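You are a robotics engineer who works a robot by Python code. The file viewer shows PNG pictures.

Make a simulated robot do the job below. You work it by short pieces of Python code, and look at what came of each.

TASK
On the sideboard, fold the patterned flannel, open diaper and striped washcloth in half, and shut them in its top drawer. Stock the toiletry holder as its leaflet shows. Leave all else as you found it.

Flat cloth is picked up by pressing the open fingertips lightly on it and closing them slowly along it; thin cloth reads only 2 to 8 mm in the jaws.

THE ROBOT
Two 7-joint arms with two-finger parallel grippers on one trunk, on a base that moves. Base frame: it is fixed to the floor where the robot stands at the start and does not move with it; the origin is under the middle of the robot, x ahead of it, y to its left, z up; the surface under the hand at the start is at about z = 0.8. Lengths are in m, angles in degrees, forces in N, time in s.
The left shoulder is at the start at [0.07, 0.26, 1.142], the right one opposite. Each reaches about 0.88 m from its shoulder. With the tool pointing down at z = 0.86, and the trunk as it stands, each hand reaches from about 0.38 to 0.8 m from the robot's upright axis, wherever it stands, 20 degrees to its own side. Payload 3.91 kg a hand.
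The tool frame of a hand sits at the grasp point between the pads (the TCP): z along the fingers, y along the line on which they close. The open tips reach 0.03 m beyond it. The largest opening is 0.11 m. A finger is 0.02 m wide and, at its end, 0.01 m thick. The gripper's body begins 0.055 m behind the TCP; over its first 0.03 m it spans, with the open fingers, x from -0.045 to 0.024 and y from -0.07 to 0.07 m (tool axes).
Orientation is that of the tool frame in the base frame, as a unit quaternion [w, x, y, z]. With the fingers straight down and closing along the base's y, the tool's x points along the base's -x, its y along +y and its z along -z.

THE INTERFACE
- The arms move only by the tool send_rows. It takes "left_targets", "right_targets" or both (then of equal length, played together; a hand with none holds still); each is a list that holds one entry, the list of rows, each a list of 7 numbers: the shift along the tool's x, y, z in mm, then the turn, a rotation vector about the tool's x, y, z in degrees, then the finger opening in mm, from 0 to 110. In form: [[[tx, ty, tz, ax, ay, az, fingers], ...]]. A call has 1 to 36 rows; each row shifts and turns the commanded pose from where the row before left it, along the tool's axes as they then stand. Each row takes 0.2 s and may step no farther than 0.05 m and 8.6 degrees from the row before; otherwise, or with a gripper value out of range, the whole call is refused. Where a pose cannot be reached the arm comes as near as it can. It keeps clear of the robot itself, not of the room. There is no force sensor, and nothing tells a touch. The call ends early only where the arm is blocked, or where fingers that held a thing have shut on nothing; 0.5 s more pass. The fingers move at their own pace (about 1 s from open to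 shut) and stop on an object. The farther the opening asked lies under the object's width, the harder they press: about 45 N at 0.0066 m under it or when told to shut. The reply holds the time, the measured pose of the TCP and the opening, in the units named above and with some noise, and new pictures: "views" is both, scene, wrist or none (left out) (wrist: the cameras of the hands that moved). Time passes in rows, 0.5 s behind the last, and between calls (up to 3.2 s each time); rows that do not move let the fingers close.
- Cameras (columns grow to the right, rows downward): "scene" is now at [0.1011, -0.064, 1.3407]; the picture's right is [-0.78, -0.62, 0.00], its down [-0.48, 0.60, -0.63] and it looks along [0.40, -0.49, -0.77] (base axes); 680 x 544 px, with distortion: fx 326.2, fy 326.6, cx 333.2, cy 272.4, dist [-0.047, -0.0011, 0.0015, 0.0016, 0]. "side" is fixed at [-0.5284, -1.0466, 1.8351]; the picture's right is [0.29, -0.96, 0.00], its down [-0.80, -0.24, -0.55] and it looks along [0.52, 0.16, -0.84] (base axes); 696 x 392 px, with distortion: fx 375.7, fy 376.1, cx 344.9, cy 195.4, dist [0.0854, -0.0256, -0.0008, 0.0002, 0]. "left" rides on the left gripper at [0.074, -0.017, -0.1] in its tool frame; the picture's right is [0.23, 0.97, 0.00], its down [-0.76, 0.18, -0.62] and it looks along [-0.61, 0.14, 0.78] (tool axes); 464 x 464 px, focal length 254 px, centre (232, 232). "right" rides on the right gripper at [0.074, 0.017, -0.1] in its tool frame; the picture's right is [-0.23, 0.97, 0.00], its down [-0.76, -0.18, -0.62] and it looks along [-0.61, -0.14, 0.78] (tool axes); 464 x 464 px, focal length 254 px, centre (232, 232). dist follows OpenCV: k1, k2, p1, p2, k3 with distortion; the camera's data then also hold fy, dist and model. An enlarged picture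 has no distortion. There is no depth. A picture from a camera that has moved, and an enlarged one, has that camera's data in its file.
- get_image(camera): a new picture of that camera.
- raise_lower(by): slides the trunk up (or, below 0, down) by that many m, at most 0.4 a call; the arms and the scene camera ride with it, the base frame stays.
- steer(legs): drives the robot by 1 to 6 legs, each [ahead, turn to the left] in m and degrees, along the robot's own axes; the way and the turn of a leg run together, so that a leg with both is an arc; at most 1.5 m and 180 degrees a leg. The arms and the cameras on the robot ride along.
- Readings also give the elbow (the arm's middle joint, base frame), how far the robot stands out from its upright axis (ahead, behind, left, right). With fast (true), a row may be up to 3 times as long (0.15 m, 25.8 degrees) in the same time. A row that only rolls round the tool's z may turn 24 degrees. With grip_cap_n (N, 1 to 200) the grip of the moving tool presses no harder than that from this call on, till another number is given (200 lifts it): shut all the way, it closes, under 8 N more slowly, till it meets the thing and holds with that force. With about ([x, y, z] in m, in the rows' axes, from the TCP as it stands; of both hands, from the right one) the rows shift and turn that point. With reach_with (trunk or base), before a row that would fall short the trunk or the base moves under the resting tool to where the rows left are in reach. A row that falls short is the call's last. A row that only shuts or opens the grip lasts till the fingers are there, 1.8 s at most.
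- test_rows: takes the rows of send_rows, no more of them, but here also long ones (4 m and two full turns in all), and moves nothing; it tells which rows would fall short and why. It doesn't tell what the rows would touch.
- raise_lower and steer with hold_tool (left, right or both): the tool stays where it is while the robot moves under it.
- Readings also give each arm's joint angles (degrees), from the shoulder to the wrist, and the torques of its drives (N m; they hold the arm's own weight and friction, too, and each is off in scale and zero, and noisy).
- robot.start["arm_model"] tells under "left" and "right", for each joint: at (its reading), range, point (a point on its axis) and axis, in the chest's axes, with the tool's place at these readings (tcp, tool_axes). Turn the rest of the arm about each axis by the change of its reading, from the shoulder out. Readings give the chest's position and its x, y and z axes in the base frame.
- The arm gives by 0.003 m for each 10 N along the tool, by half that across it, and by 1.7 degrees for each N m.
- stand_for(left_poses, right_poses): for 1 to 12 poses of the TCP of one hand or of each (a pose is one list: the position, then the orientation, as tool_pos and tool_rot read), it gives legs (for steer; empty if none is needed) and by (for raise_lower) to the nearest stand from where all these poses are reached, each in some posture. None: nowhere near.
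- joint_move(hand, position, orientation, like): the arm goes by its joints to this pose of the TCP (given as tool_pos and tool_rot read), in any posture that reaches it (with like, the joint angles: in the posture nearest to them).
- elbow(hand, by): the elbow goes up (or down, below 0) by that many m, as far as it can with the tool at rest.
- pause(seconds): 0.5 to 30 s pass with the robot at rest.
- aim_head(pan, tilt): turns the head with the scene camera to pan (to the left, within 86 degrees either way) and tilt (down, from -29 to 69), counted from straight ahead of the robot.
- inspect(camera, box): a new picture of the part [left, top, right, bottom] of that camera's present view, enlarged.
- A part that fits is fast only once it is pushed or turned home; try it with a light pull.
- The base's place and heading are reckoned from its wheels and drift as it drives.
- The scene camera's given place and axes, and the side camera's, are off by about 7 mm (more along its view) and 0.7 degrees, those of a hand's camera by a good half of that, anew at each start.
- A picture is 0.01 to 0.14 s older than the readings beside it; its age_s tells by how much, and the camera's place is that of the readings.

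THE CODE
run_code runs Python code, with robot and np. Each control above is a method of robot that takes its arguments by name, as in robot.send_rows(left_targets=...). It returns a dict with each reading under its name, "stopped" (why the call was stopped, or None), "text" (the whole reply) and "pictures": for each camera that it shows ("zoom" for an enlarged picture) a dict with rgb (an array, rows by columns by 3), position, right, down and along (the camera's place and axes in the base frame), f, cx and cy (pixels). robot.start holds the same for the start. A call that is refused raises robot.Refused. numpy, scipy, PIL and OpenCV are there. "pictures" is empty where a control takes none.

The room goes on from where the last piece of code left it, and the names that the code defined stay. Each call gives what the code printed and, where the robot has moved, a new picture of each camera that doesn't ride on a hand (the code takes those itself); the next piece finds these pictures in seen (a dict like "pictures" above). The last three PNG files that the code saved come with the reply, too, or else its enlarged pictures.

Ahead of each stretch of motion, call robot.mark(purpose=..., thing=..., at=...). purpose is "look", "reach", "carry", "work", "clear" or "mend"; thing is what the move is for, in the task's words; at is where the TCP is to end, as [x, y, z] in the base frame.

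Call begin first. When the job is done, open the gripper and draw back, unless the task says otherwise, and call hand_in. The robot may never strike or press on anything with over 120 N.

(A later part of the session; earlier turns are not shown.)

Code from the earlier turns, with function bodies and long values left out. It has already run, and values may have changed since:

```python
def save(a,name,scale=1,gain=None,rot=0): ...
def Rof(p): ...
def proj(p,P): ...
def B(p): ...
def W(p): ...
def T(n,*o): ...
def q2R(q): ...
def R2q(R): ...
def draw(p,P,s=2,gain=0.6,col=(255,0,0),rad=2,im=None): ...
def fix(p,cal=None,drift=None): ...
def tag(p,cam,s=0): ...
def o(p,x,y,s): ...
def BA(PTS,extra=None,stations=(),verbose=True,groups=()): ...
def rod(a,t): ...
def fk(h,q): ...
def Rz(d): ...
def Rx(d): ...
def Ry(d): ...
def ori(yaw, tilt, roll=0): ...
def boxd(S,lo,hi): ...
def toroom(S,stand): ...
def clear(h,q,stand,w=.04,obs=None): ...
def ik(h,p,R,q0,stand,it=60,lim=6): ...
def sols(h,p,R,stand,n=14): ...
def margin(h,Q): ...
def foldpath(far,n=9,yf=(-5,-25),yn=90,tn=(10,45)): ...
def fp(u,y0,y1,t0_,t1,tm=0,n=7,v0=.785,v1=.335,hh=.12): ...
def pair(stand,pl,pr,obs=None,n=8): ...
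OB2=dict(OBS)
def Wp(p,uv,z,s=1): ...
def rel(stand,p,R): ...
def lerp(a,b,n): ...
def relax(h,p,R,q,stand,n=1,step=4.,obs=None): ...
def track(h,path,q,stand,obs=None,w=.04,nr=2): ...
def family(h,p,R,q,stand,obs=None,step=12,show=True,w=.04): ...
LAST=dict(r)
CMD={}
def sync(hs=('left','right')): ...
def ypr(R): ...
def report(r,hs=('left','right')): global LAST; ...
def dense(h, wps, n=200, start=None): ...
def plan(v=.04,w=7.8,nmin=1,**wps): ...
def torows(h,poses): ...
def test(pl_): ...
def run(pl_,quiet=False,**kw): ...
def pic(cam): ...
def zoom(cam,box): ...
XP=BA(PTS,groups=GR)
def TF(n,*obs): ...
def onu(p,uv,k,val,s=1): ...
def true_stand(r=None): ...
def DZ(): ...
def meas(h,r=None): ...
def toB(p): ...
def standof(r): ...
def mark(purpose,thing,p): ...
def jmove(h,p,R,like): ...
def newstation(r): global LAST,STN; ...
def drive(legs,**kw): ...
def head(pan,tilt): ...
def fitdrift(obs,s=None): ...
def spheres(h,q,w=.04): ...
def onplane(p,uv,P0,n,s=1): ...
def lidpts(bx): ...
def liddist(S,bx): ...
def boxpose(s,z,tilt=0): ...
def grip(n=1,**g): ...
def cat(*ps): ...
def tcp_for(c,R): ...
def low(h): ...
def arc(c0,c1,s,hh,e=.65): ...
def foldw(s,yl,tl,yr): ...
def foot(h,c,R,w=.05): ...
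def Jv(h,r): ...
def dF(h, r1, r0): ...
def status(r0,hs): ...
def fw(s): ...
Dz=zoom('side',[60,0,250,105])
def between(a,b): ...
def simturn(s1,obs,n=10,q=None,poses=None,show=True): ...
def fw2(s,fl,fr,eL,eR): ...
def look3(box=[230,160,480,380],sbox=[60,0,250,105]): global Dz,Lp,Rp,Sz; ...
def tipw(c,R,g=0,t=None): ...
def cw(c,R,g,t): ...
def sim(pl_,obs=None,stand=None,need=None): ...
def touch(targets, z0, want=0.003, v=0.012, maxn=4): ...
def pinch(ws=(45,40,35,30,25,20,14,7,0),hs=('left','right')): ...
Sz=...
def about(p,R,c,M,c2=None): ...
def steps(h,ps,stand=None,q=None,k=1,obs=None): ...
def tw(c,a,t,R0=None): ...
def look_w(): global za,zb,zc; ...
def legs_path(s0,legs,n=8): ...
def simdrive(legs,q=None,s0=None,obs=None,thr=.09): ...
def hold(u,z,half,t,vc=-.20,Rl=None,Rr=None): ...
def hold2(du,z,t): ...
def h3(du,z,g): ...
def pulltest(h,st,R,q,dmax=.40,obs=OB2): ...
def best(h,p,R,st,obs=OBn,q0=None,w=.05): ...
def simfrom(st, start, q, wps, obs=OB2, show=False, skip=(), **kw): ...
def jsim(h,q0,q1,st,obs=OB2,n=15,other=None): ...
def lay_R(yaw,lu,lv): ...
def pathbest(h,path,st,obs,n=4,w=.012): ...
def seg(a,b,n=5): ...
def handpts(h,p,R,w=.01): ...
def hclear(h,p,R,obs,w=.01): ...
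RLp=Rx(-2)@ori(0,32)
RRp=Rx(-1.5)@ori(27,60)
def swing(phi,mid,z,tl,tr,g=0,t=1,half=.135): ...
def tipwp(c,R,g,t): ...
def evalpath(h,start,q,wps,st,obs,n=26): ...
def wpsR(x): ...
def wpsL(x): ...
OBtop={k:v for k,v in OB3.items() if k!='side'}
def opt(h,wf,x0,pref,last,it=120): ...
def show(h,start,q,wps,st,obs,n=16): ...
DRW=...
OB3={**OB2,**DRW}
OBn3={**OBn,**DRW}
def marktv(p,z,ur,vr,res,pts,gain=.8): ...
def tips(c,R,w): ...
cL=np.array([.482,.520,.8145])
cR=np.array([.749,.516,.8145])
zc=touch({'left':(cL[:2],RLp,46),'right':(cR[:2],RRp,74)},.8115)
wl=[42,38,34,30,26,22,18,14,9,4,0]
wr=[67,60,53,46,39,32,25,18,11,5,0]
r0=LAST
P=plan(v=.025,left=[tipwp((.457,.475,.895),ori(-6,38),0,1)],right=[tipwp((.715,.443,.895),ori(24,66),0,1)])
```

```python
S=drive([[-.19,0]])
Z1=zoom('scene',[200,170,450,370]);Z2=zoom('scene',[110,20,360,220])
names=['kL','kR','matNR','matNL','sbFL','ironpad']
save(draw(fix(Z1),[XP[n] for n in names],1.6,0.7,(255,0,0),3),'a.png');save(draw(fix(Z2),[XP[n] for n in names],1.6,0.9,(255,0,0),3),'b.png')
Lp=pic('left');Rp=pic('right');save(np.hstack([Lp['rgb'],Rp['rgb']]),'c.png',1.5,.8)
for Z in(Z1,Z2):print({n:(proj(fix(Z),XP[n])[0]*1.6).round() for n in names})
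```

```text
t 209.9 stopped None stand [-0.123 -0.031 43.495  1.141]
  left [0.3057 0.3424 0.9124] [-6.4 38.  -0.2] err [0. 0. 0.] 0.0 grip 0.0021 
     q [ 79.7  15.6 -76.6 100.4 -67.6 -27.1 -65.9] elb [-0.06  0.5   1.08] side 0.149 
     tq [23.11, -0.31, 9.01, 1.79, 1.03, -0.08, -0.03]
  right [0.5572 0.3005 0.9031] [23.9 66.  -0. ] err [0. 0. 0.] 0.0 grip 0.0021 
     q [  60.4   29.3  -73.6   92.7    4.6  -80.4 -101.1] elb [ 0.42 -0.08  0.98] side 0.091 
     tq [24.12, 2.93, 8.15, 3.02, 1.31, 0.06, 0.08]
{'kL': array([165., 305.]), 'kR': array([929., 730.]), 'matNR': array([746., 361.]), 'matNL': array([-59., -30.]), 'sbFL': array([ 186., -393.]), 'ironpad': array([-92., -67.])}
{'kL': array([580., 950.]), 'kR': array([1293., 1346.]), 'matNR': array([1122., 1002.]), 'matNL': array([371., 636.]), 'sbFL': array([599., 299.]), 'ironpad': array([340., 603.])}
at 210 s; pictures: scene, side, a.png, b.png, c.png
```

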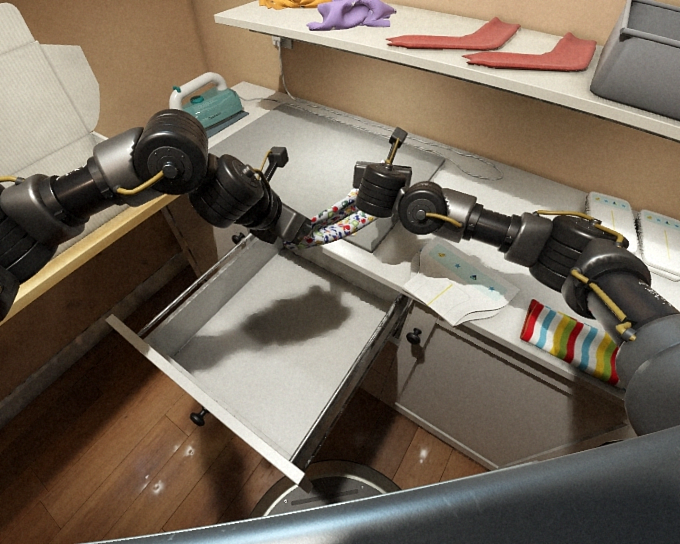

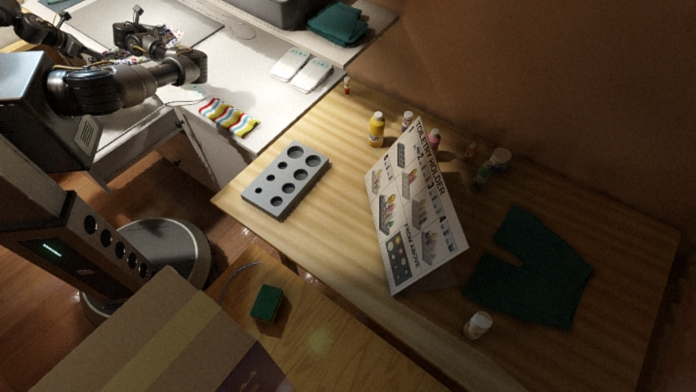

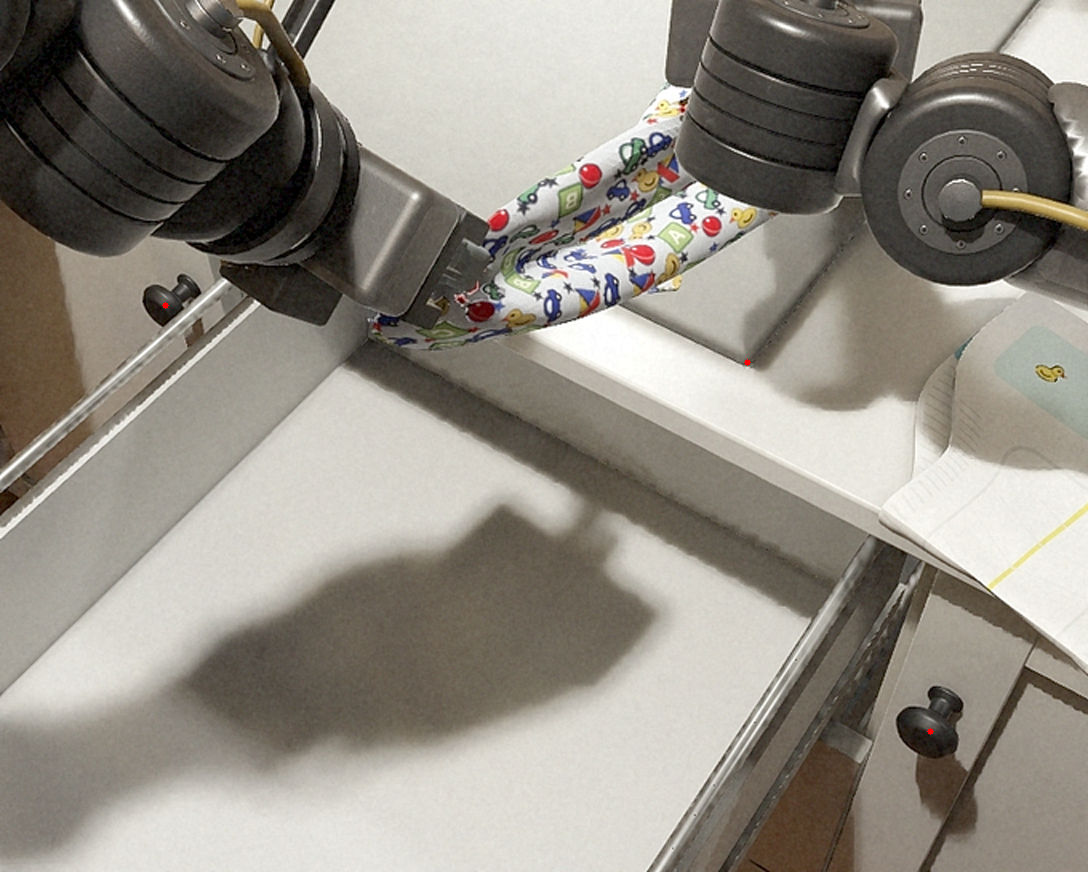

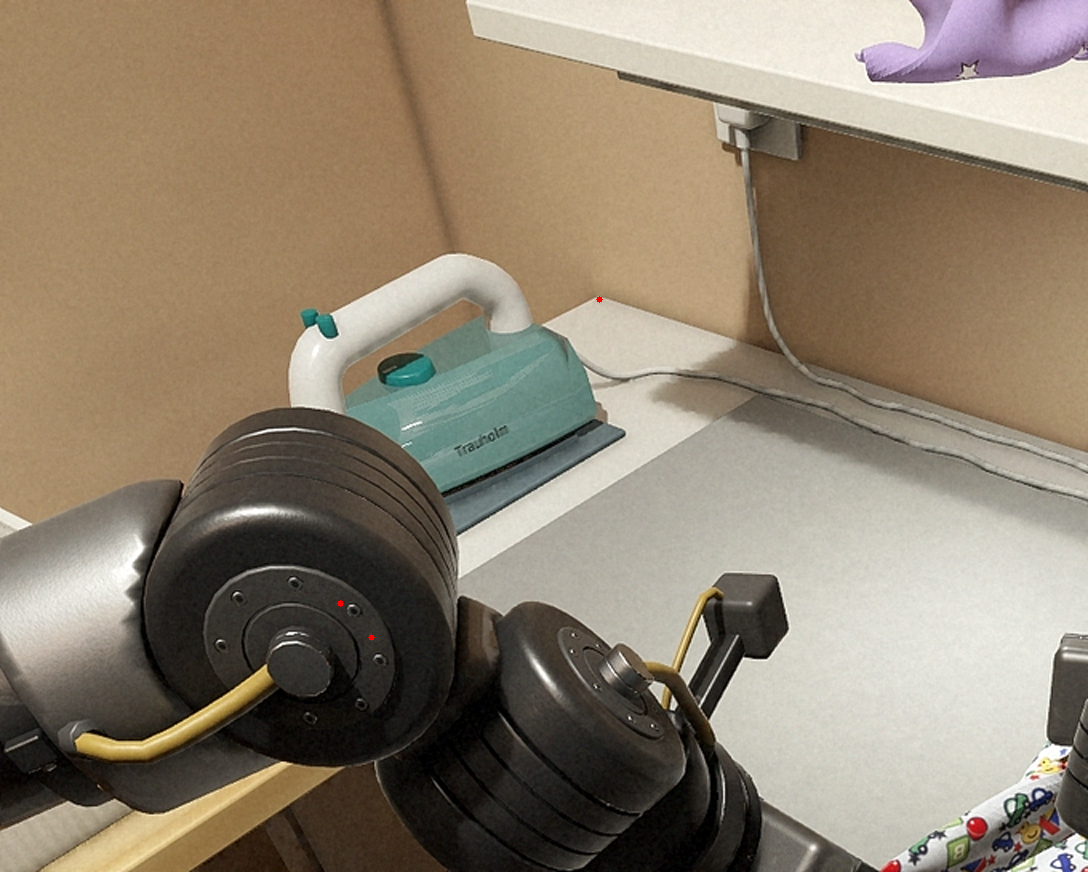

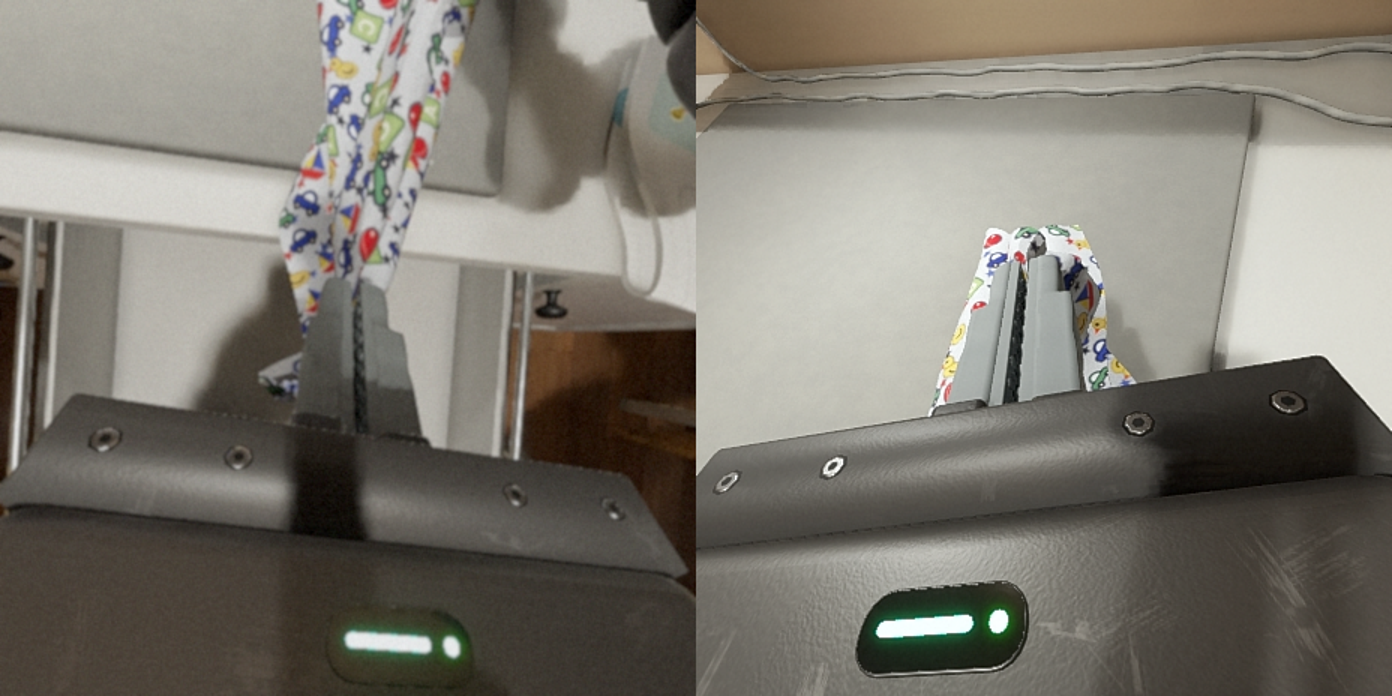

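```python
fitdrift([('kL',o(Z1,163,305,1.6)),('kR',o(Z1,927,733,1.6)),('matNR',o(Z1,747,366,1.6)),('sbFL',o(Z2,598,296,1.6))])
print('back wall floor',[Wp(Z1,uv,.565,1.6) for uv in[(372,340),(835,585)]])
G=standof(LAST);qL=np.array(LAST['left_joint angles']);qR=np.array(LAST['right_joint angles'])
FG=family('right',*CMD['right'],qR,G,OBn3,step=18,show=False)
print([(q.round(),toroom(fk('right',q)[2][3][None],G)[0].round(2)) for q in FG[:3]])
def hp(h):return CMD[h][0]+CMD[h][1][:,2]*.022
print(hp('left'),hp('right'),np.linalg.norm(hp('left')-hp('right')))
def pair(phi,mid,z,RL,RR,t,half=.13,g=0):
    d=np.array([np.cos(np.radians(phi)),np.sin(np.radians(phi)),0]);m=np.array([*mid,z])
    return tipwp(m-d*half,RL,g,t),tipwp(m+d*half,RR,g,t)
HANG=[pair(-28,(.42,.335),.985,lay_R(-22,35,-4),lay_R(8,45,12),1.2),pair(-58,(.375,.35),1.055,lay_R(-48,30,0),lay_R(-20,30,5),2.4),pair(-90,(.33,.3585),1.065,lay_R(-70,22,0),lay_R(-50,18,0),3.8)]
r=simfrom(G,{},{'left':qL,'right':FG[1]},dict(left=[x[0] for x in HANG],right=[x[1] for x in HANG]),obs=OB3,show=True)
steps('right',r[0]['right'],G,FG[1],2,OB3);steps('left',r[0]['left'],G,qL,3,OB3)
print([round(np.linalg.norm(a[0]+a[1][:,2]*.022-b_[0]-b_[1][:,2]*.022),3) for a,b_ in zip(r[0]['left'],r[0]['right'])])
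```

```text
drift [ 0.0213 -0.0009] -0.36508313681732757 res [ 0.3  1.   0.5  0.1 -1.6 -1.5  0.5  2.1] stand [-0.121 -0.031 43.535  1.141]
back wall floor [array([0.4688, 0.5623, 0.565 ]), array([0.4723, 0.1806, 0.565 ])]
[(array([  47.,   17.,  -58.,   88.,   58.,  -72., -166.]), array([ 0.37, -0.04,  0.9 ])), (array([  50.,   21.,  -65.,   89.,   50.,  -76., -153.]), array([ 0.39, -0.05,  0.92])), (array([  53.,   24.,  -69.,   90.,   41.,  -78., -139.]), array([ 0.41, -0.06,  0.94]))]
[0.3208 0.3406 0.8951] [0.5773 0.3085 0.8941] 0.258463993126394
   left 13 [ 110.    8.  -89.   55.  -82.   12. -152.] (0.132, 'chest') m 2 elb [-0.01  0.47  1.27]
   right IK fails
0 [0.556 0.297 0.917] [  53.   21.  -66.   90.   53.  -82. -153.] 0.0001 side 0.057 elb [ 0.4  -0.05  0.93]
2 [0.536 0.281 0.971] [  65.   22.  -73.   93.   60. -106. -148.] 0.0001 shelf 0.074 elb [ 0.43 -0.03  1.  ]
4 [0.507 0.264 1.017] [  54.   13.  -33.   99.    0. -113. -114.] 0.0235 side 0.067 elb [ 0.38 -0.    0.94]
6 [0.462 0.246 1.06 ] [  49.    7.  -20.  105.  -12. -113. -101.] 0.0872 side 0.042 elb [0.35 0.01 0.92]
8 [0.414 0.235 1.078] [  44.    3.  -17.  111.  -12. -113.  -89.] 0.1363 side 0.028 elb [0.32 0.02 0.89]
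10 [0.363 0.23  1.084] [  39.   -0.  -17.  117.  -12. -113.  -74.] 0.177 side 0.029 elb [0.29 0.02 0.87]
12 [0.323 0.228 1.086] [  35.   -4.  -18.  120.  -12. -113.  -62.] 0.2007 chest 0.037 elb [0.26 0.02 0.85]
Traceback (most recent call last):
  File "code124", line 13, in <module>
    steps('right',r[0]['right'],G,FG[1],2,OB3);steps('left',r[0]['left'],G,qL,3,OB3)
                  ~^^^
TypeError: 'NoneType' object is not subscriptable
at 210 s; pictures: none, as the robot has not moved
```

```python
print([(q.round(),toroom(fk('right',q)[2][3][None],G)[0].round(3)) for q in FG[-4:]])
qh=FG[-2]
HANG=[pair(-28,(.42,.335),.985,lay_R(-22,38,-4),lay_R(8,45,12),1.2),pair(-58,(.375,.35),1.055,lay_R(-48,35,0),lay_R(-20,30,5),2.4),pair(-90,(.33,.3585),1.065,lay_R(-68,30,0),lay_R(-50,18,0),3.8)]
r=simfrom(G,{},{'left':qL,'right':qh},dict(left=[x[0] for x in HANG],right=[x[1] for x in HANG]),obs=OB3,show=True)
steps('right',r[0]['right'],G,qh,2,OB3);steps('left',r[0]['left'],G,qL,3,OB3)
print([round(float(np.linalg.norm(a[0]+a[1][:,2]*.022-b_[0]-b_[1][:,2]*.022)),3) for a,b_ in zip(r[0]['left'],r[0]['right'])])
```

```text
[(array([  88.,   22., -105.,   87.,  -62.,  -66.,  -13.]), array([ 0.45 , -0.006,  1.121])), (array([  94.,   18., -116.,   87.,  -62.,  -61.,   -3.]), array([0.439, 0.014, 1.153])), (array([  99.,   13., -128.,   87.,  -60.,  -55.,    7.]), array([0.422, 0.038, 1.183])), (array([ 104.,    8., -140.,   88.,  -57.,  -49.,   16.]), array([0.399, 0.063, 1.21 ]))]
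   left 13 [ 106.   15.  -83.   69.  -76.    4. -144.] (0.155, 'chest') m 8 elb [-0.04  0.5   1.25]
   right 13 [ 131.    8. -109.  105.  -82.   24.   93.] (0.074, 'shelf') m 2 elb [0.34 0.01 1.38]
   between 0.055
0 [0.556 0.297 0.917] [ 101.   14. -125.   88.  -66.  -52.   10.] 0.0 shelf 0.087 elb [0.42 0.03 1.19]
2 [0.536 0.281 0.971] [ 106.   15. -115.   89.  -81.  -36.   20.] 0.0001 shelf 0.074 elb [0.42 0.03 1.23]
4 [0.507 0.264 1.017] [ 116.   13. -118.   92.  -82.  -16.   32.] 0.0 shelf 0.085 elb [0.4  0.02 1.29]
6 [0.462 0.246 1.06 ] [ 125.   12. -118.   97.  -82.   -1.   46.] 0.0 shelf 0.116 elb [0.38 0.01 1.34]
8 [0.414 0.235 1.078] [ 129.   11. -116.  100.  -82.   10.   62.] 0.0 chest 0.126 elb [0.36 0.   1.37]
10 [0.363 0.23  1.084] [ 131.    9. -113.  103.  -82.   19.   79.] 0.0 chest 0.118 elb [0.34 0.01 1.38]
12 [0.323 0.228 1.086] [ 131.    8. -109.  105.  -82.   24.   93.] 0.0 chest 0.115 elb [0.34 0.01 1.38]
0 [0.304 0.349 0.925] [ 81.  16. -76. 101. -69. -26. -67.] 0.0 side 0.159 elb [-0.04  0.52  1.09]
3 [0.292 0.393 0.997] [ 89.  21. -73. 100. -72. -16. -78.] 0.0 chest 0.178 elb [-0.06  0.53  1.15]
6 [0.293 0.444 1.06 ] [  98.   22.  -75.   91.  -76.   -7. -104.] 0.0 chest 0.178 elb [-0.07  0.53  1.2 ]
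9 [0.3   0.476 1.08 ] [ 103.   20.  -79.   81.  -76.   -1. -127.] 0.0 chest 0.17 elb [-0.06  0.52  1.23]
12 [0.319 0.489 1.084] [ 106.   15.  -83.   69.  -76.    4. -144.] 0.0 chest 0.155 elb [-0.04  0.5   1.25]
[0.26, 0.262, 0.262, 0.261, 0.259, 0.258, 0.26, 0.26, 0.259, 0.258, 0.258, 0.259, 0.26]
at 210 s; pictures: none, as the robot has not moved
```

```python
HANG=[pair(-28,(.42,.335),.985,lay_R(-22,38,-4),lay_R(8,42,24),1.2),pair(-58,(.375,.35),1.055,lay_R(-48,35,0),lay_R(-20,25,22),2.4),pair(-90,(.33,.3585),1.065,lay_R(-68,30,0),lay_R(-50,14,16),3.8)]
r=simfrom(G,{},{'left':qL,'right':qh},dict(left=[x[0] for x in HANG],right=[x[1] for x in HANG]),obs=OB3,show=True)
assert r
rr=robot.elbow(hand='right',by=0.21);report(rr,['right'])
P=plan(v=.03,w=6.5,left=[x[0] for x in HANG],right=[x[1] for x in HANG]);sim(P,OB3,need=.03);print(test(P))
```

```text
left 14 [ 106.   15.  -83.   69.  -76.    4. -144.] (0.155, 'chest') m 8 elb [-0.04  0.5   1.25]
   right 14 [125.  21. -96. 117. -82.  10. 102.] (0.067, 'shelf') m 2 elb [ 0.4  -0.04  1.35]
   between 0.061
t 212.7 stopped None stand [-0.122 -0.032 43.535  1.14 ]
  right [0.559  0.2996 0.9039] [23.7 66.   0. ] err [ 0.  -0.7  0.8] 0.3 grip 0.0021 
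     q [ 100.8   11.9 -131.1   87.4  -60.   -53.4    9. ] elb [0.4  0.04 1.19] side 0.091 
     tq [25.61, 0.94, 6.04, -2.55, -0.22, -1.04, 0.02]
sim left 16 (array([ 106.,   15.,  -83.,   69.,  -76.,    4., -144.]), (0.155, 'chest'), 8)
sim right 16 (array([125.,  21., -96., 117., -82.,  11., 102.]), (0.067, 'shelf'), 2)
  between arms 0.057
test: every row is in reach
{'stopped': None, 'text': 'every row is in reach', 'every row is in reach': '', 'pictures': {}}
at 213 s; pictures: scene, side
```

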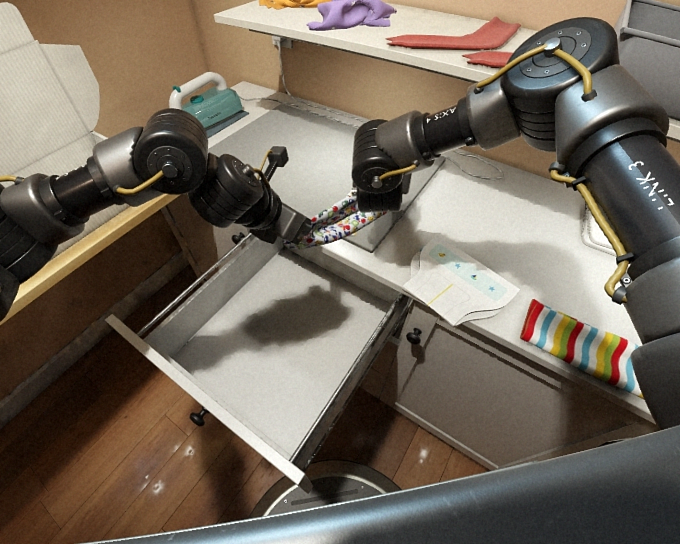

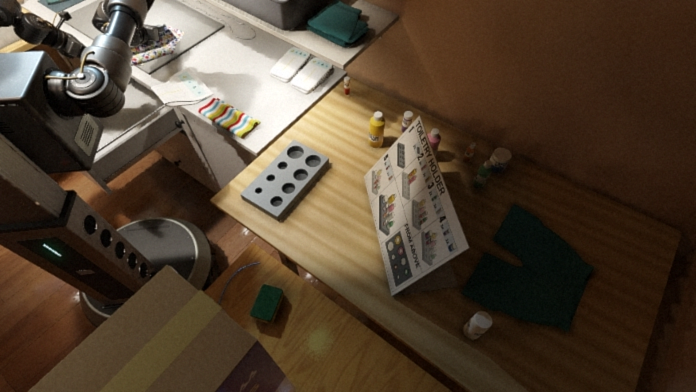

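```python
run(P);look3([170,100,450,340],[40,0,250,120])
```

```text
t 216.5 stopped None stand [-0.122 -0.032 43.535  1.142]
  left [0.3175 0.4866 1.0851] [-1.2 30.1 67.2] err [-1.5 -1.9  1. ] 0.7 grip 0.0021 
     q [ 109.5   16.1  -91.1   71.8  -70.2    9.5 -140.9] elb [-0.07  0.49  1.27] chest 0.154 
     tq [25.3, 3.2, 5.91, -6.08, 0.48, -1.96, -0.03]
  right [0.3236 0.2235 1.0869] [47.8 21.3 99.9] err [-1.1  0.9  1.4] 0.2 grip 0.0021 
     q [ 133.6   18.7 -109.4  117.7  -68.    13.1  104. ] elb [ 0.35 -0.06  1.39] chest 0.146 
     tq [17.79, 2.07, 5.37, -2.18, -1.12, 0.92, 0.02]
at 217 s; pictures: scene, side, a.png, b.png, c.png
```

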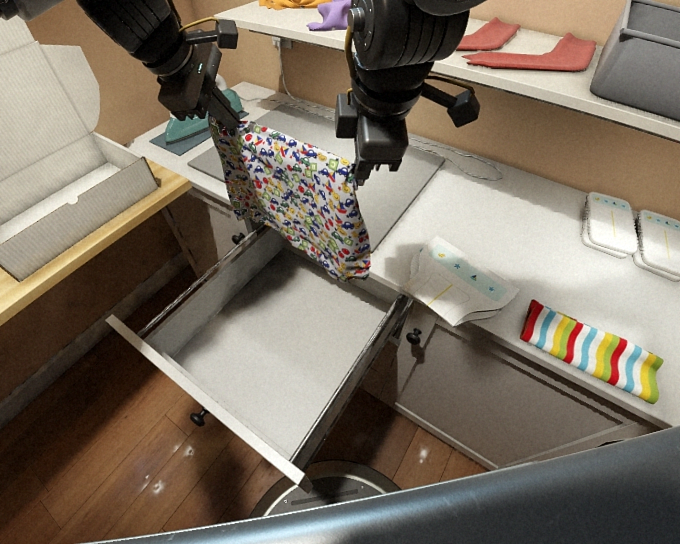

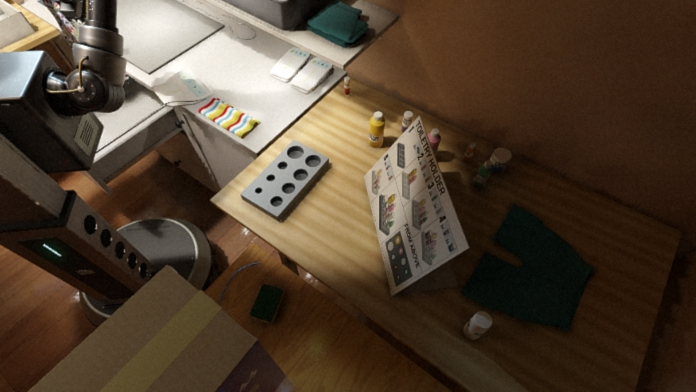

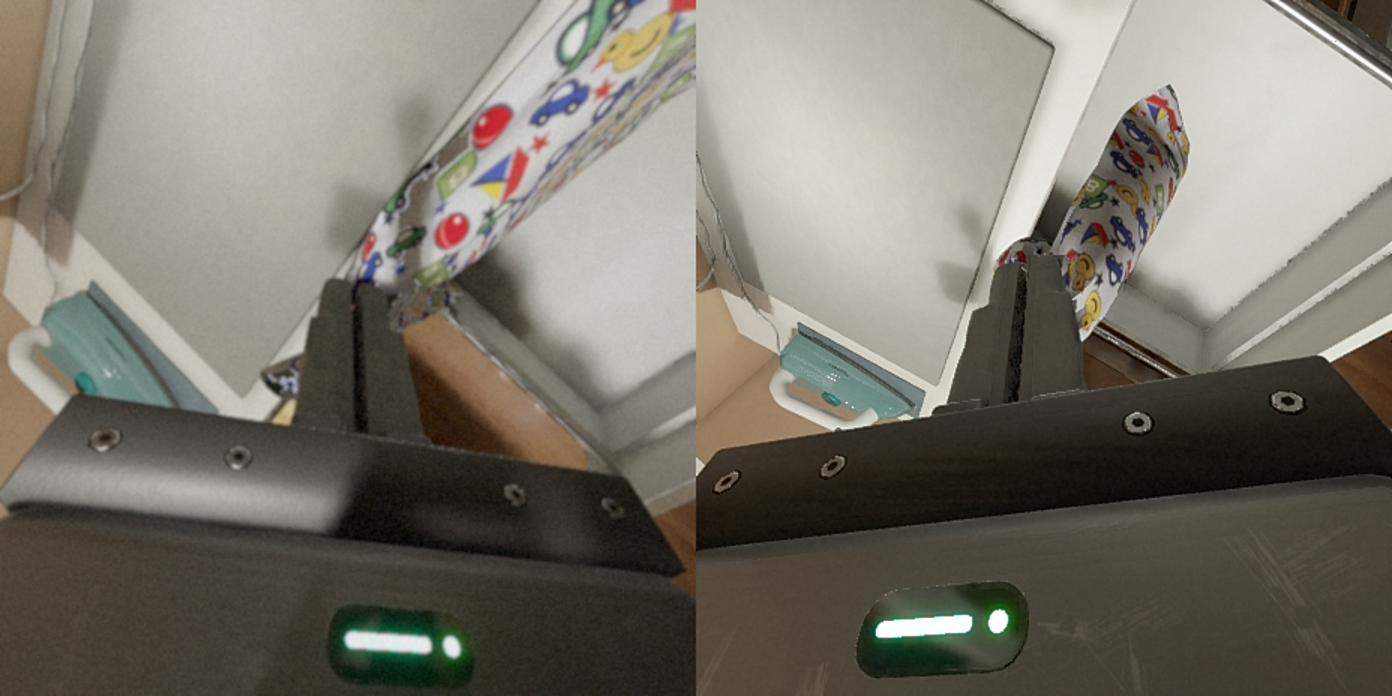

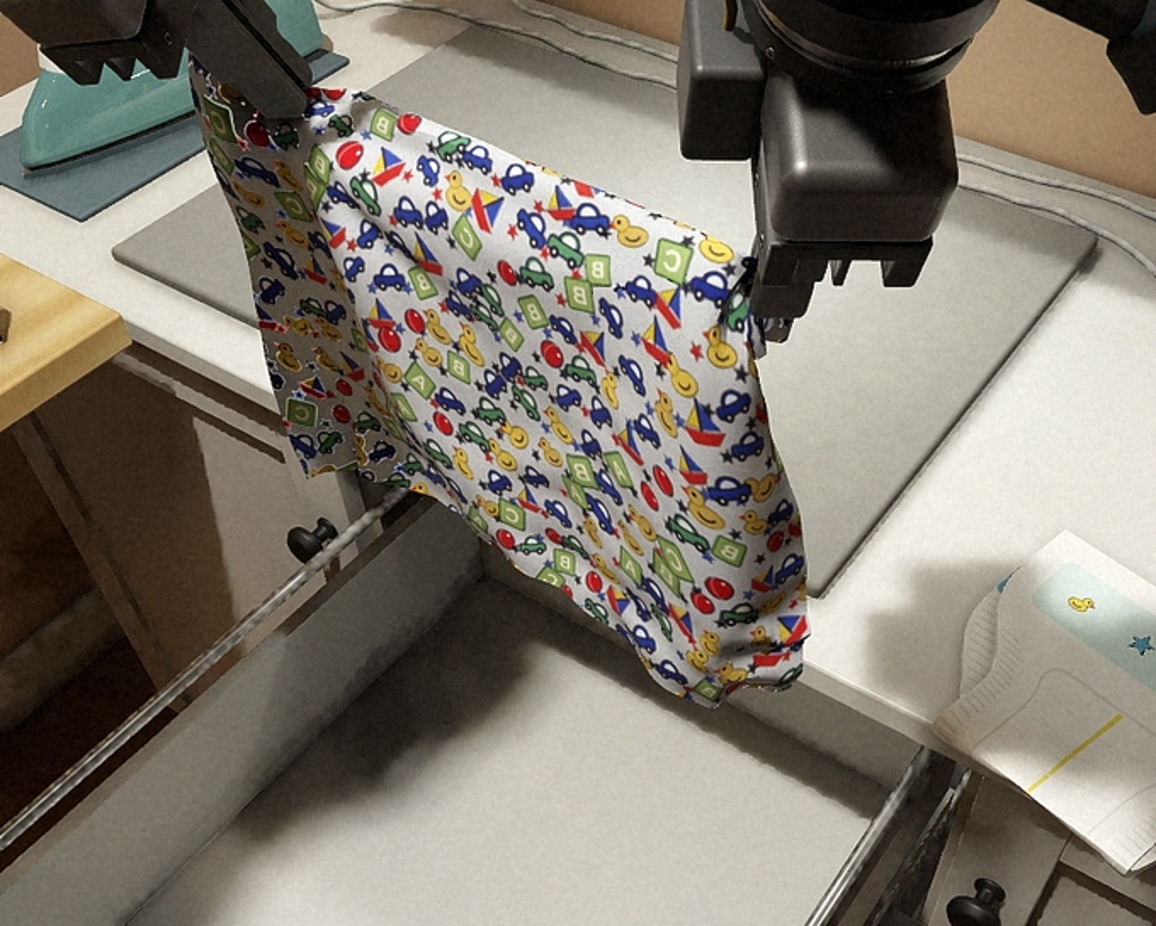

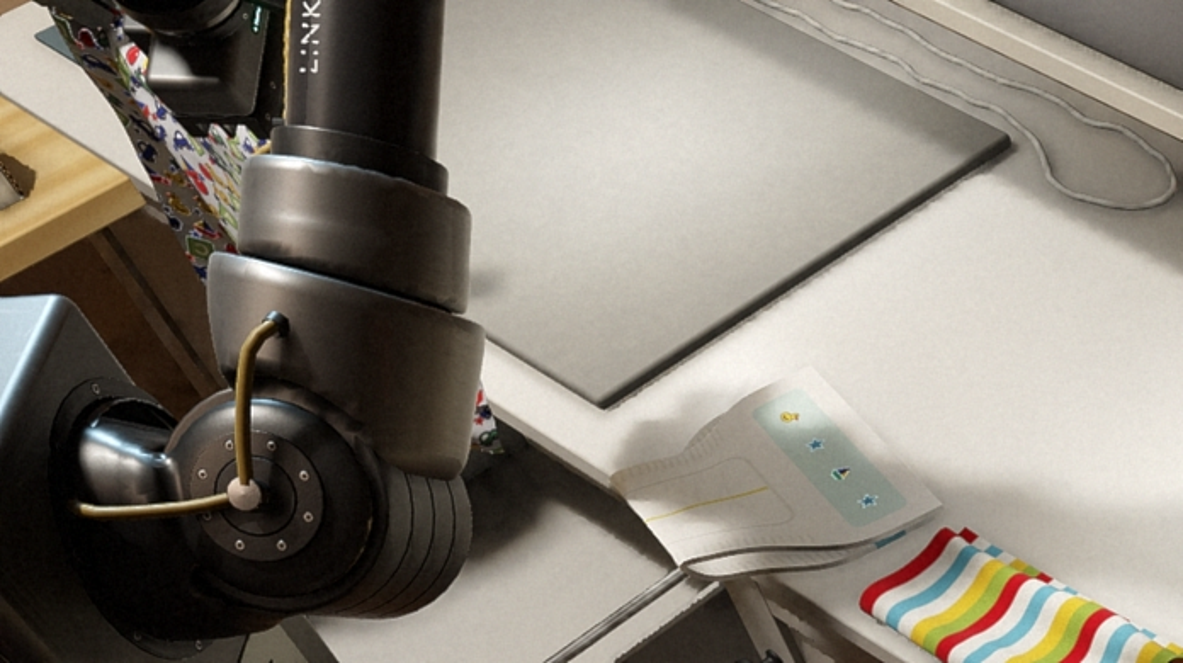

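```python
TF('t1',o(Sz,800,683,1.7),o(Rp,1170-696,87,1.5));TF('t2',o(Sz,717,706,1.7),o(Rp,1190-696,147,1.5))
for z in(.82,.83,.84):print(z,'L corner',Wp(Sz,(305,476),z,1.7),'mid',Wp(Sz,(540,580),z,1.7))
print(onu(Sz,(190,60),0,.32,1.7))
G=standof(LAST);qL=np.array(LAST['left_joint angles']);qR=np.array(LAST['right_joint angles'])
LAY=[pair(-90,(.338,.3585),.90,lay_R(-74,25,2),lay_R(-60,14,4),2.0),pair(-90,(.335,.3585),.80,lay_R(-76,20,3),lay_R(-65,12,-3),3.3),pair(-90,(.25,.3585),.705,lay_R(-78,10,5),lay_R(-70,2,-12),5),pair(-90,(.165,.3585),.635,lay_R(-80,0,6),lay_R(-72,-8,-18),6.6),pair(-90,(.10,.3585),.605,lay_R(-80,-6,6),lay_R(-74,-14,-19),7.8)]
P=plan(v=.025,left=[x[0] for x in LAY],right=[x[1] for x in LAY]);T_=sim(P,OBtop if 0 else OB3)
WALLS={**DRW,'side':OB2['side']}
for h in('left','right'):
    steps(h,P[h],G,None,3,OB3);print([hclear(h,x[0],x[1],WALLS,.03) for x in P[h][8::2]]+[hclear(h,*P[h][-1][:2],WALLS,.03)])
test(P)
```

```text
t1 [0.32   0.2006 0.852 ] [0.0031, 0.0031]
t2 [0.2848 0.2252 0.8529] [0.0018, 0.0018]
0.82 L corner [0.3092 0.5336 0.82  ] mid [0.3225 0.3649 0.82  ]
0.83 L corner [0.3029 0.5242 0.83  ] mid [0.316  0.3587 0.83  ]
0.84 L corner [0.2966 0.5147 0.84  ] mid [0.3094 0.3525 0.84  ]
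[0.32   0.5353 1.0652]
sim left 24 (array([  74.,   17., -118.,   74.,  -62.,  -10., -153.]), (0.019, 'dP'), 15)
sim right 24 (array([  72.,  -15., -126.,   68.,  -60.,   17.,  116.]), (0.017, 'dR'), 8)
  between arms 0.032
0 [0.32  0.488 1.072] [ 109.   16.  -92.   72.  -69.    8. -141.] 0.0002 chest 0.154 elb [-0.04  0.5   1.26]
3 [0.326 0.488 0.998] [ 103.   15.  -95.   72.  -65.    4. -144.] 0.0 chest 0.157 elb [-0.03  0.5   1.22]
6 [0.329 0.488 0.923] [  97.   13.  -99.   71.  -61.    0. -148.] 0.0 side 0.15 elb [-0.02  0.5   1.18]
9 [0.328 0.488 0.849] [  91.   10. -103.   65.  -58.   -1. -153.] 0.0 side 0.082 elb [0.   0.49 1.14]
12 [0.308 0.487 0.781] [  86.    7. -108.   61.  -57.   -2. -156.] 0.0 side 0.031 elb [0.01 0.48 1.11]
15 [0.252 0.487 0.732] [  83.   11. -110.   68.  -58.   -6. -154.] 0.0 side 0.058 elb [-0.01  0.49  1.08]
18 [0.198 0.486 0.681] [  79.   13. -114.   69.  -60.   -8. -154.] 0.0 dL 0.047 elb [-0.02  0.5   1.06]
21 [0.137 0.486 0.641] [  76.   15. -117.   72.  -61.   -9. -154.] 0.0 dL 0.028 elb [-0.04  0.5   1.04]
23 [0.102 0.486 0.627] [  74.   17. -118.   74.  -62.  -10. -153.] 0.0001 dP 0.019 elb [-0.05  0.51  1.03]
[(0.059, 'side'), (0.011, 'side'), (0.029, 'side'), (0.045, 'side'), (0.058, 'dL'), (0.037, 'dL'), (0.025, 'dL'), (0.025, 'dL'), (0.022, 'dF')]
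0 [0.326 0.223 1.073] [ 132.   18. -110.  118.  -68.   12.  105.] 0.0 chest 0.145 elb [ 0.37 -0.05  1.38]
3 [0.331 0.225 0.999] [ 124.   15. -115.  117.  -68.    7.  109.] 0.0 chest 0.138 elb [ 0.38 -0.    1.34]
6 [0.333 0.227 0.925] [ 116.   10. -119.  112.  -67.    3.  112.] 0.0 chest 0.135 elb [0.39 0.04 1.29]
9 [0.332 0.229 0.85 ] [ 107.    6. -123.  105.  -66.    1.  112.] 0.0 side 0.077 elb [0.39 0.07 1.24]
12 [0.31  0.231 0.782] [  98.    2. -126.   96.  -65.    4.  112.] 0.0 side 0.022 elb [0.37 0.1  1.18]
15 [0.255 0.233 0.732] [  91.   -4. -126.   89.  -64.    8.  115.] 0.0 side 0.043 elb [0.35 0.12 1.13]
18 [0.201 0.235 0.681] [  83.   -9. -126.   79.  -63.   13.  114.] 0.0 dR 0.058 elb [0.32 0.14 1.08]
21 [0.14  0.235 0.64 ] [  75.  -13. -126.   70.  -61.   17.  115.] 0.0 dR 0.029 elb [0.28 0.15 1.03]
23 [0.105 0.235 0.625] [  72.  -15. -126.   68.  -60.   17.  116.] 0.0002 dR 0.017 elb [0.26 0.15 1.01]
[(0.055, 'side'), (0.009, 'side'), (0.029, 'side'), (0.03, 'side'), (0.05, 'dR'), (0.051, 'dR'), (0.042, 'dR'), (0.023, 'dR'), (0.019, 'dR')]
test: every row is in reach
at 218 s; pictures: scene, side
```

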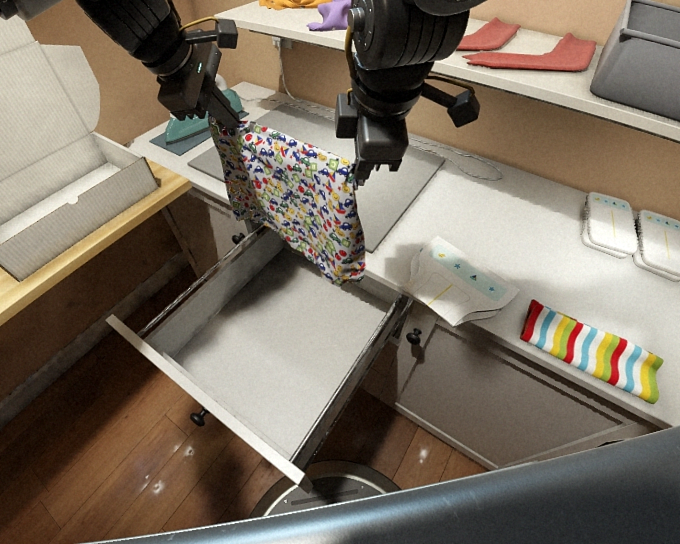

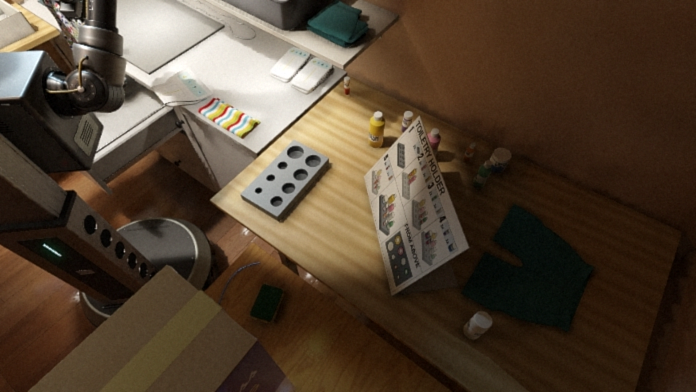

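```python
LAY=[pair(-90,(.338,.360),.90,lay_R(-74,25,2),lay_R(-60,14,4),2.0),pair(-90,(.338,.360),.81,lay_R(-76,20,3),lay_R(-65,12,-3),3.3),pair(-90,(.30,.360),.765,lay_R(-77,15,4),lay_R(-68,7,-8),4.2),pair(-90,(.235,.360),.705,lay_R(-78,8,5),lay_R(-70,1,-13),5.4),pair(-90,(.16,.360),.64,lay_R(-80,-2,6),lay_R(-72,-8,-18),6.9)]
P=plan(v=.024,left=[x[0] for x in LAY],right=[x[1] for x in LAY]);T_=sim(P,OB3,need=.012)
for h in('left','right'):print(min(hclear(h,x[0],x[1],WALLS,.003) for x in P[h]))
run(P);look3([130,220,430,470],[40,40,250,160])
```

```text
sim left 22 (array([  78.,   13., -116.,   70.,  -63.,   -7., -154.]), (0.033, 'dL'), 14)
sim right 22 (array([  79.,  -12., -126.,   74.,  -62.,   16.,  115.]), (0.041, 'side'), 11)
  between arms 0.03
(0.023, 'side')
(0.021, 'side')
t 223.2 stopped None stand [-0.122 -0.032 43.535  1.141]
  left [0.1605 0.4873 0.6629] [ 107.8    6.3 -172.2] err [-0.2 -0.4  1. ] 0.1 grip 0.0021 
     q [  78.    13.2 -116.3   70.7  -62.4   -7.2 -153.4] elb [-0.05  0.49  1.05] side 0.127 
     tq [25.41, 1.81, 5.18, -2.62, -0.71, -1.01, -0.06]
  right [0.1632 0.2372 0.6623] [-114.6   19.2  -40.9] err [0.2 0.5 1.6] 0.6 grip 0.0021 
     q [  77.3  -11.2 -122.9   73.5  -65.8   13.6  113.6] elb [0.28 0.14 1.04] chest 0.096 
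     tq [19.46, -0.87, 4.82, 1.8, -1.09, 0.89, 0.08]
at 223 s; pictures: scene, side, a.png, b.png, c.png
```

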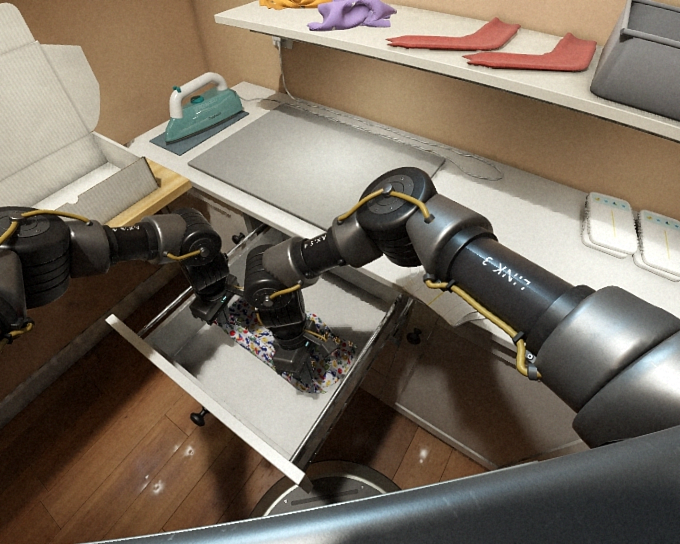

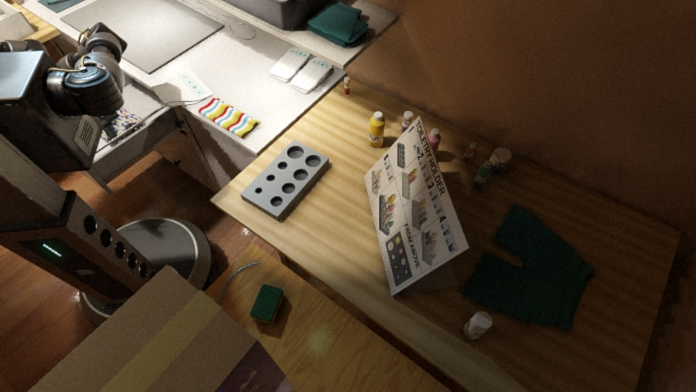

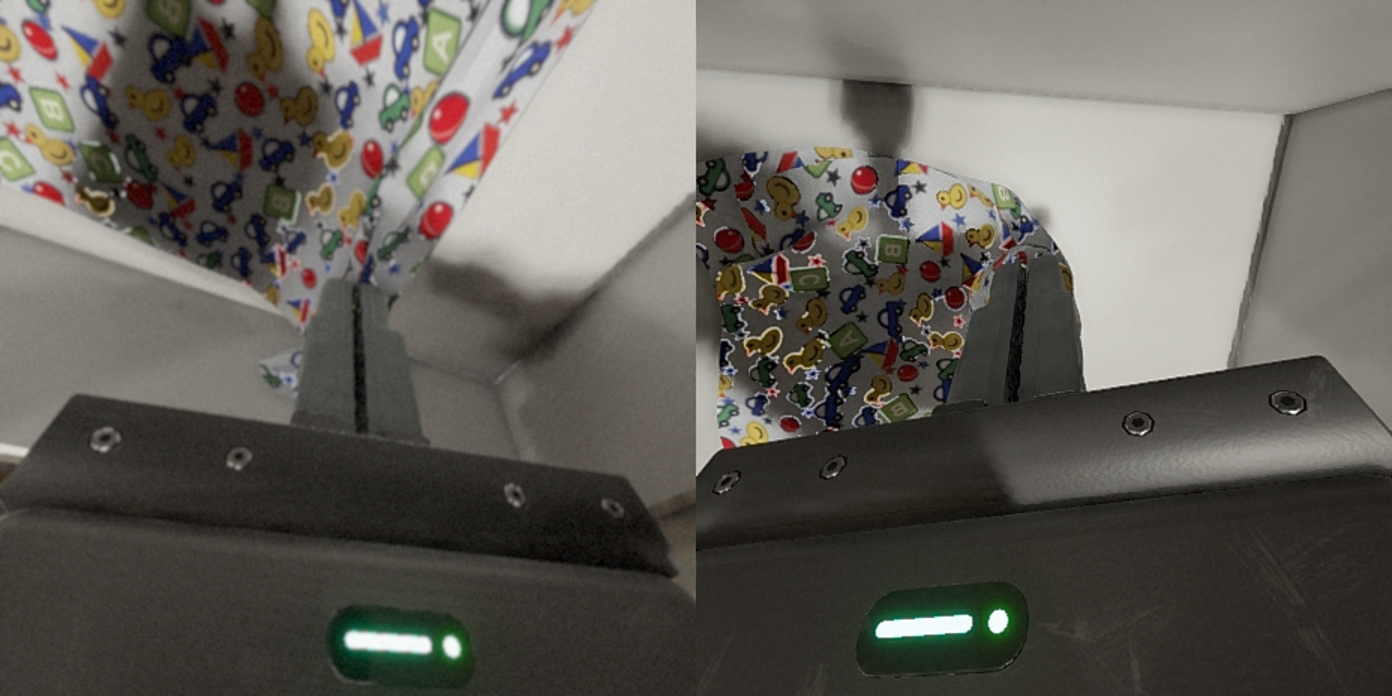

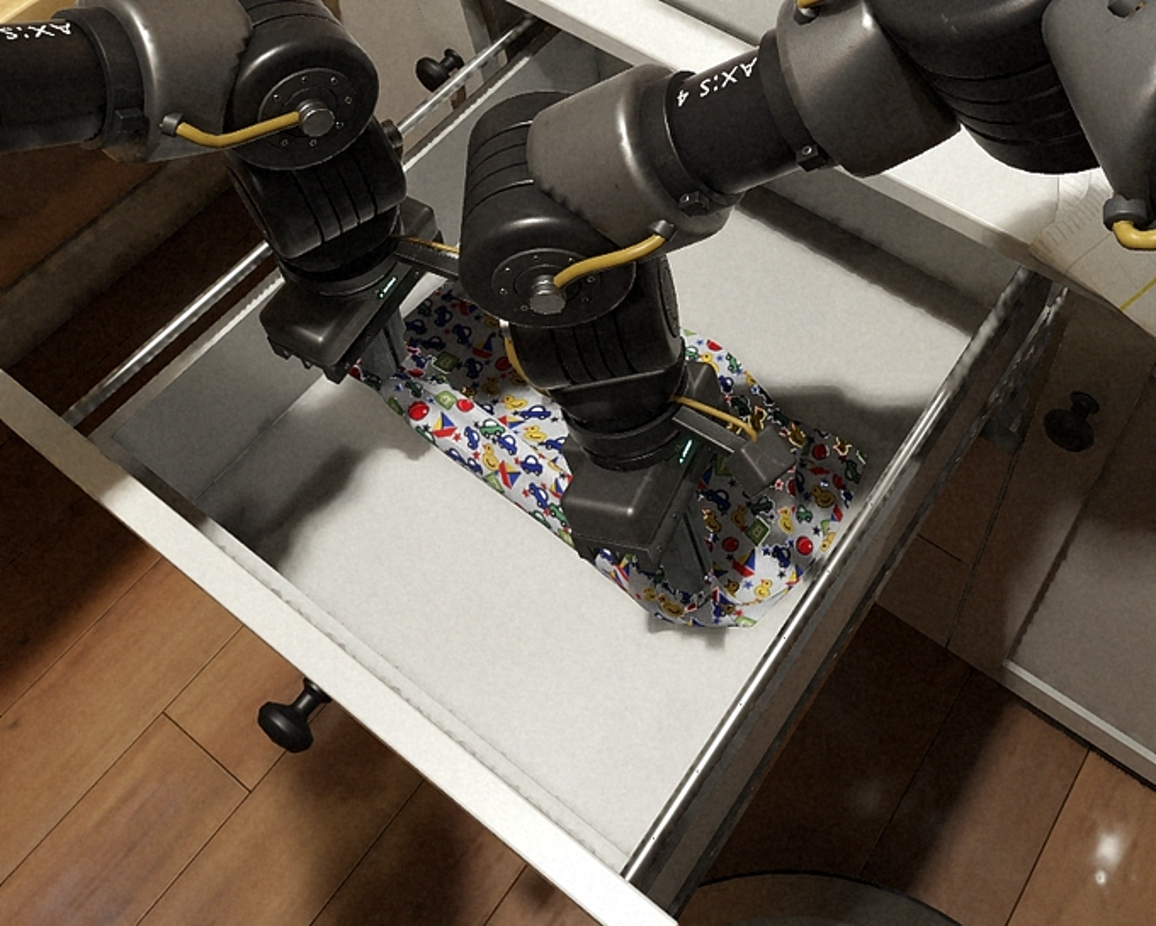

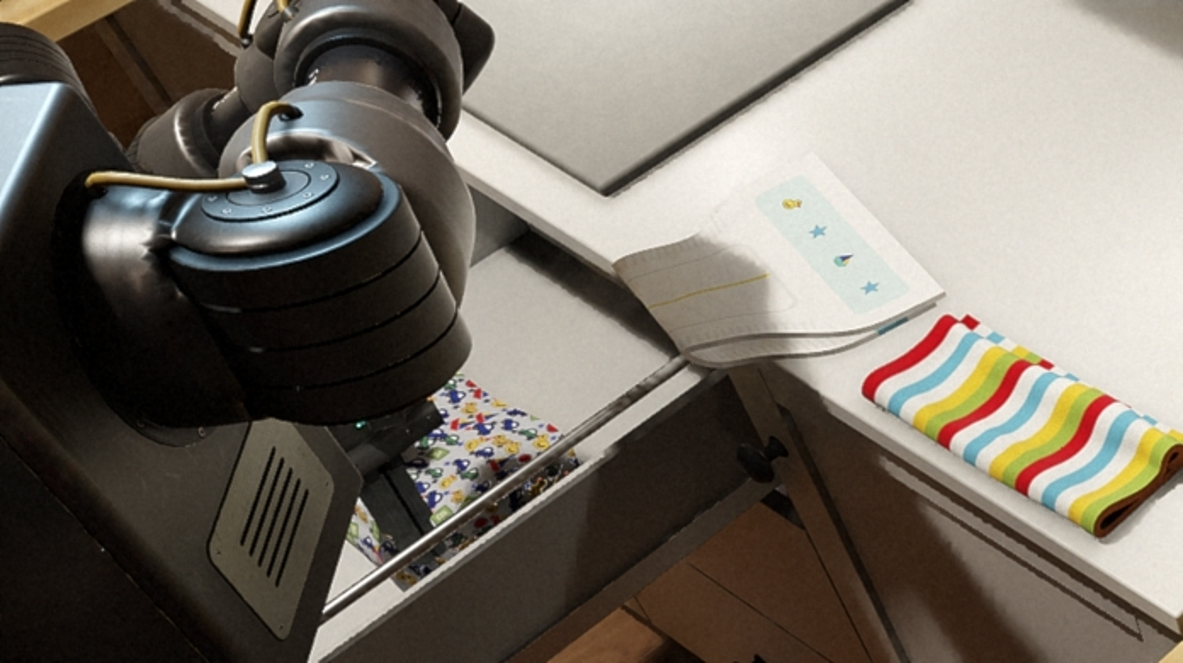

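```python
for z in(.70,.71,.72):print(z,Wp(Sz,(627,875),z,1.7),Wp(Sz,(1020,275),z,1.7),Wp(Dz,(330,608),z,1.7),Wp(Dz,(670,371),z,1.7))
print('free edge',[Wp(Sz,uv,.567,1.7) for uv in[(868,450),(690,330),(450,282)]], 'front corner',Wp(Rp,(1288-696,115),.565,1.5))
END=pair(-90,(.088,.360),.598,lay_R(-82,-11,6),lay_R(-76,-15,-21),1)
P=plan(v=.018,left=[END[0]],right=[END[1]]);T_=sim(P,OB3)
for h in('left','right'):print([hclear(h,x[0],x[1],WALLS,.03) for x in P[h]])
```

```text
0.7 [0.0094 0.1517 0.7   ] [0.4189 0.1537 0.7   ] [0.0678 0.1667 0.7   ] [0.3648 0.1651 0.7   ]
0.71 [0.009 0.15  0.71 ] [0.4121 0.152  0.71  ] [0.066 0.155 0.71 ] [0.3604 0.1535 0.71  ]
0.72 [0.0086 0.1484 0.72  ] [0.4052 0.1503 0.72  ] [0.0642 0.1434 0.72  ] [0.356  0.1419 0.72  ]
free edge [array([0.3161, 0.1974, 0.567 ]), array([0.324 , 0.3611, 0.567 ]), array([0.2532, 0.5428, 0.567 ])] front corner [0.0138 0.1512 0.565 ]
sim left 6 (array([  74.,   14., -120.,   70.,  -65.,   -6., -155.]), (0.017, 'dP'), 17)
sim right 6 (array([  68.,  -18., -124.,   61.,  -64.,   19.,  115.]), (0.018, 'dR'), 5)
  between arms 0.017
[(0.024, 'dL'), (0.024, 'dL'), (0.024, 'dL'), (0.024, 'dL'), (0.025, 'dL'), (0.019, 'dF')]
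[(0.048, 'dR'), (0.041, 'dR'), (0.034, 'dR'), (0.028, 'dR'), (0.021, 'dF'), (0.015, 'dF')]
at 223 s; pictures: none, as the robot has not moved
```

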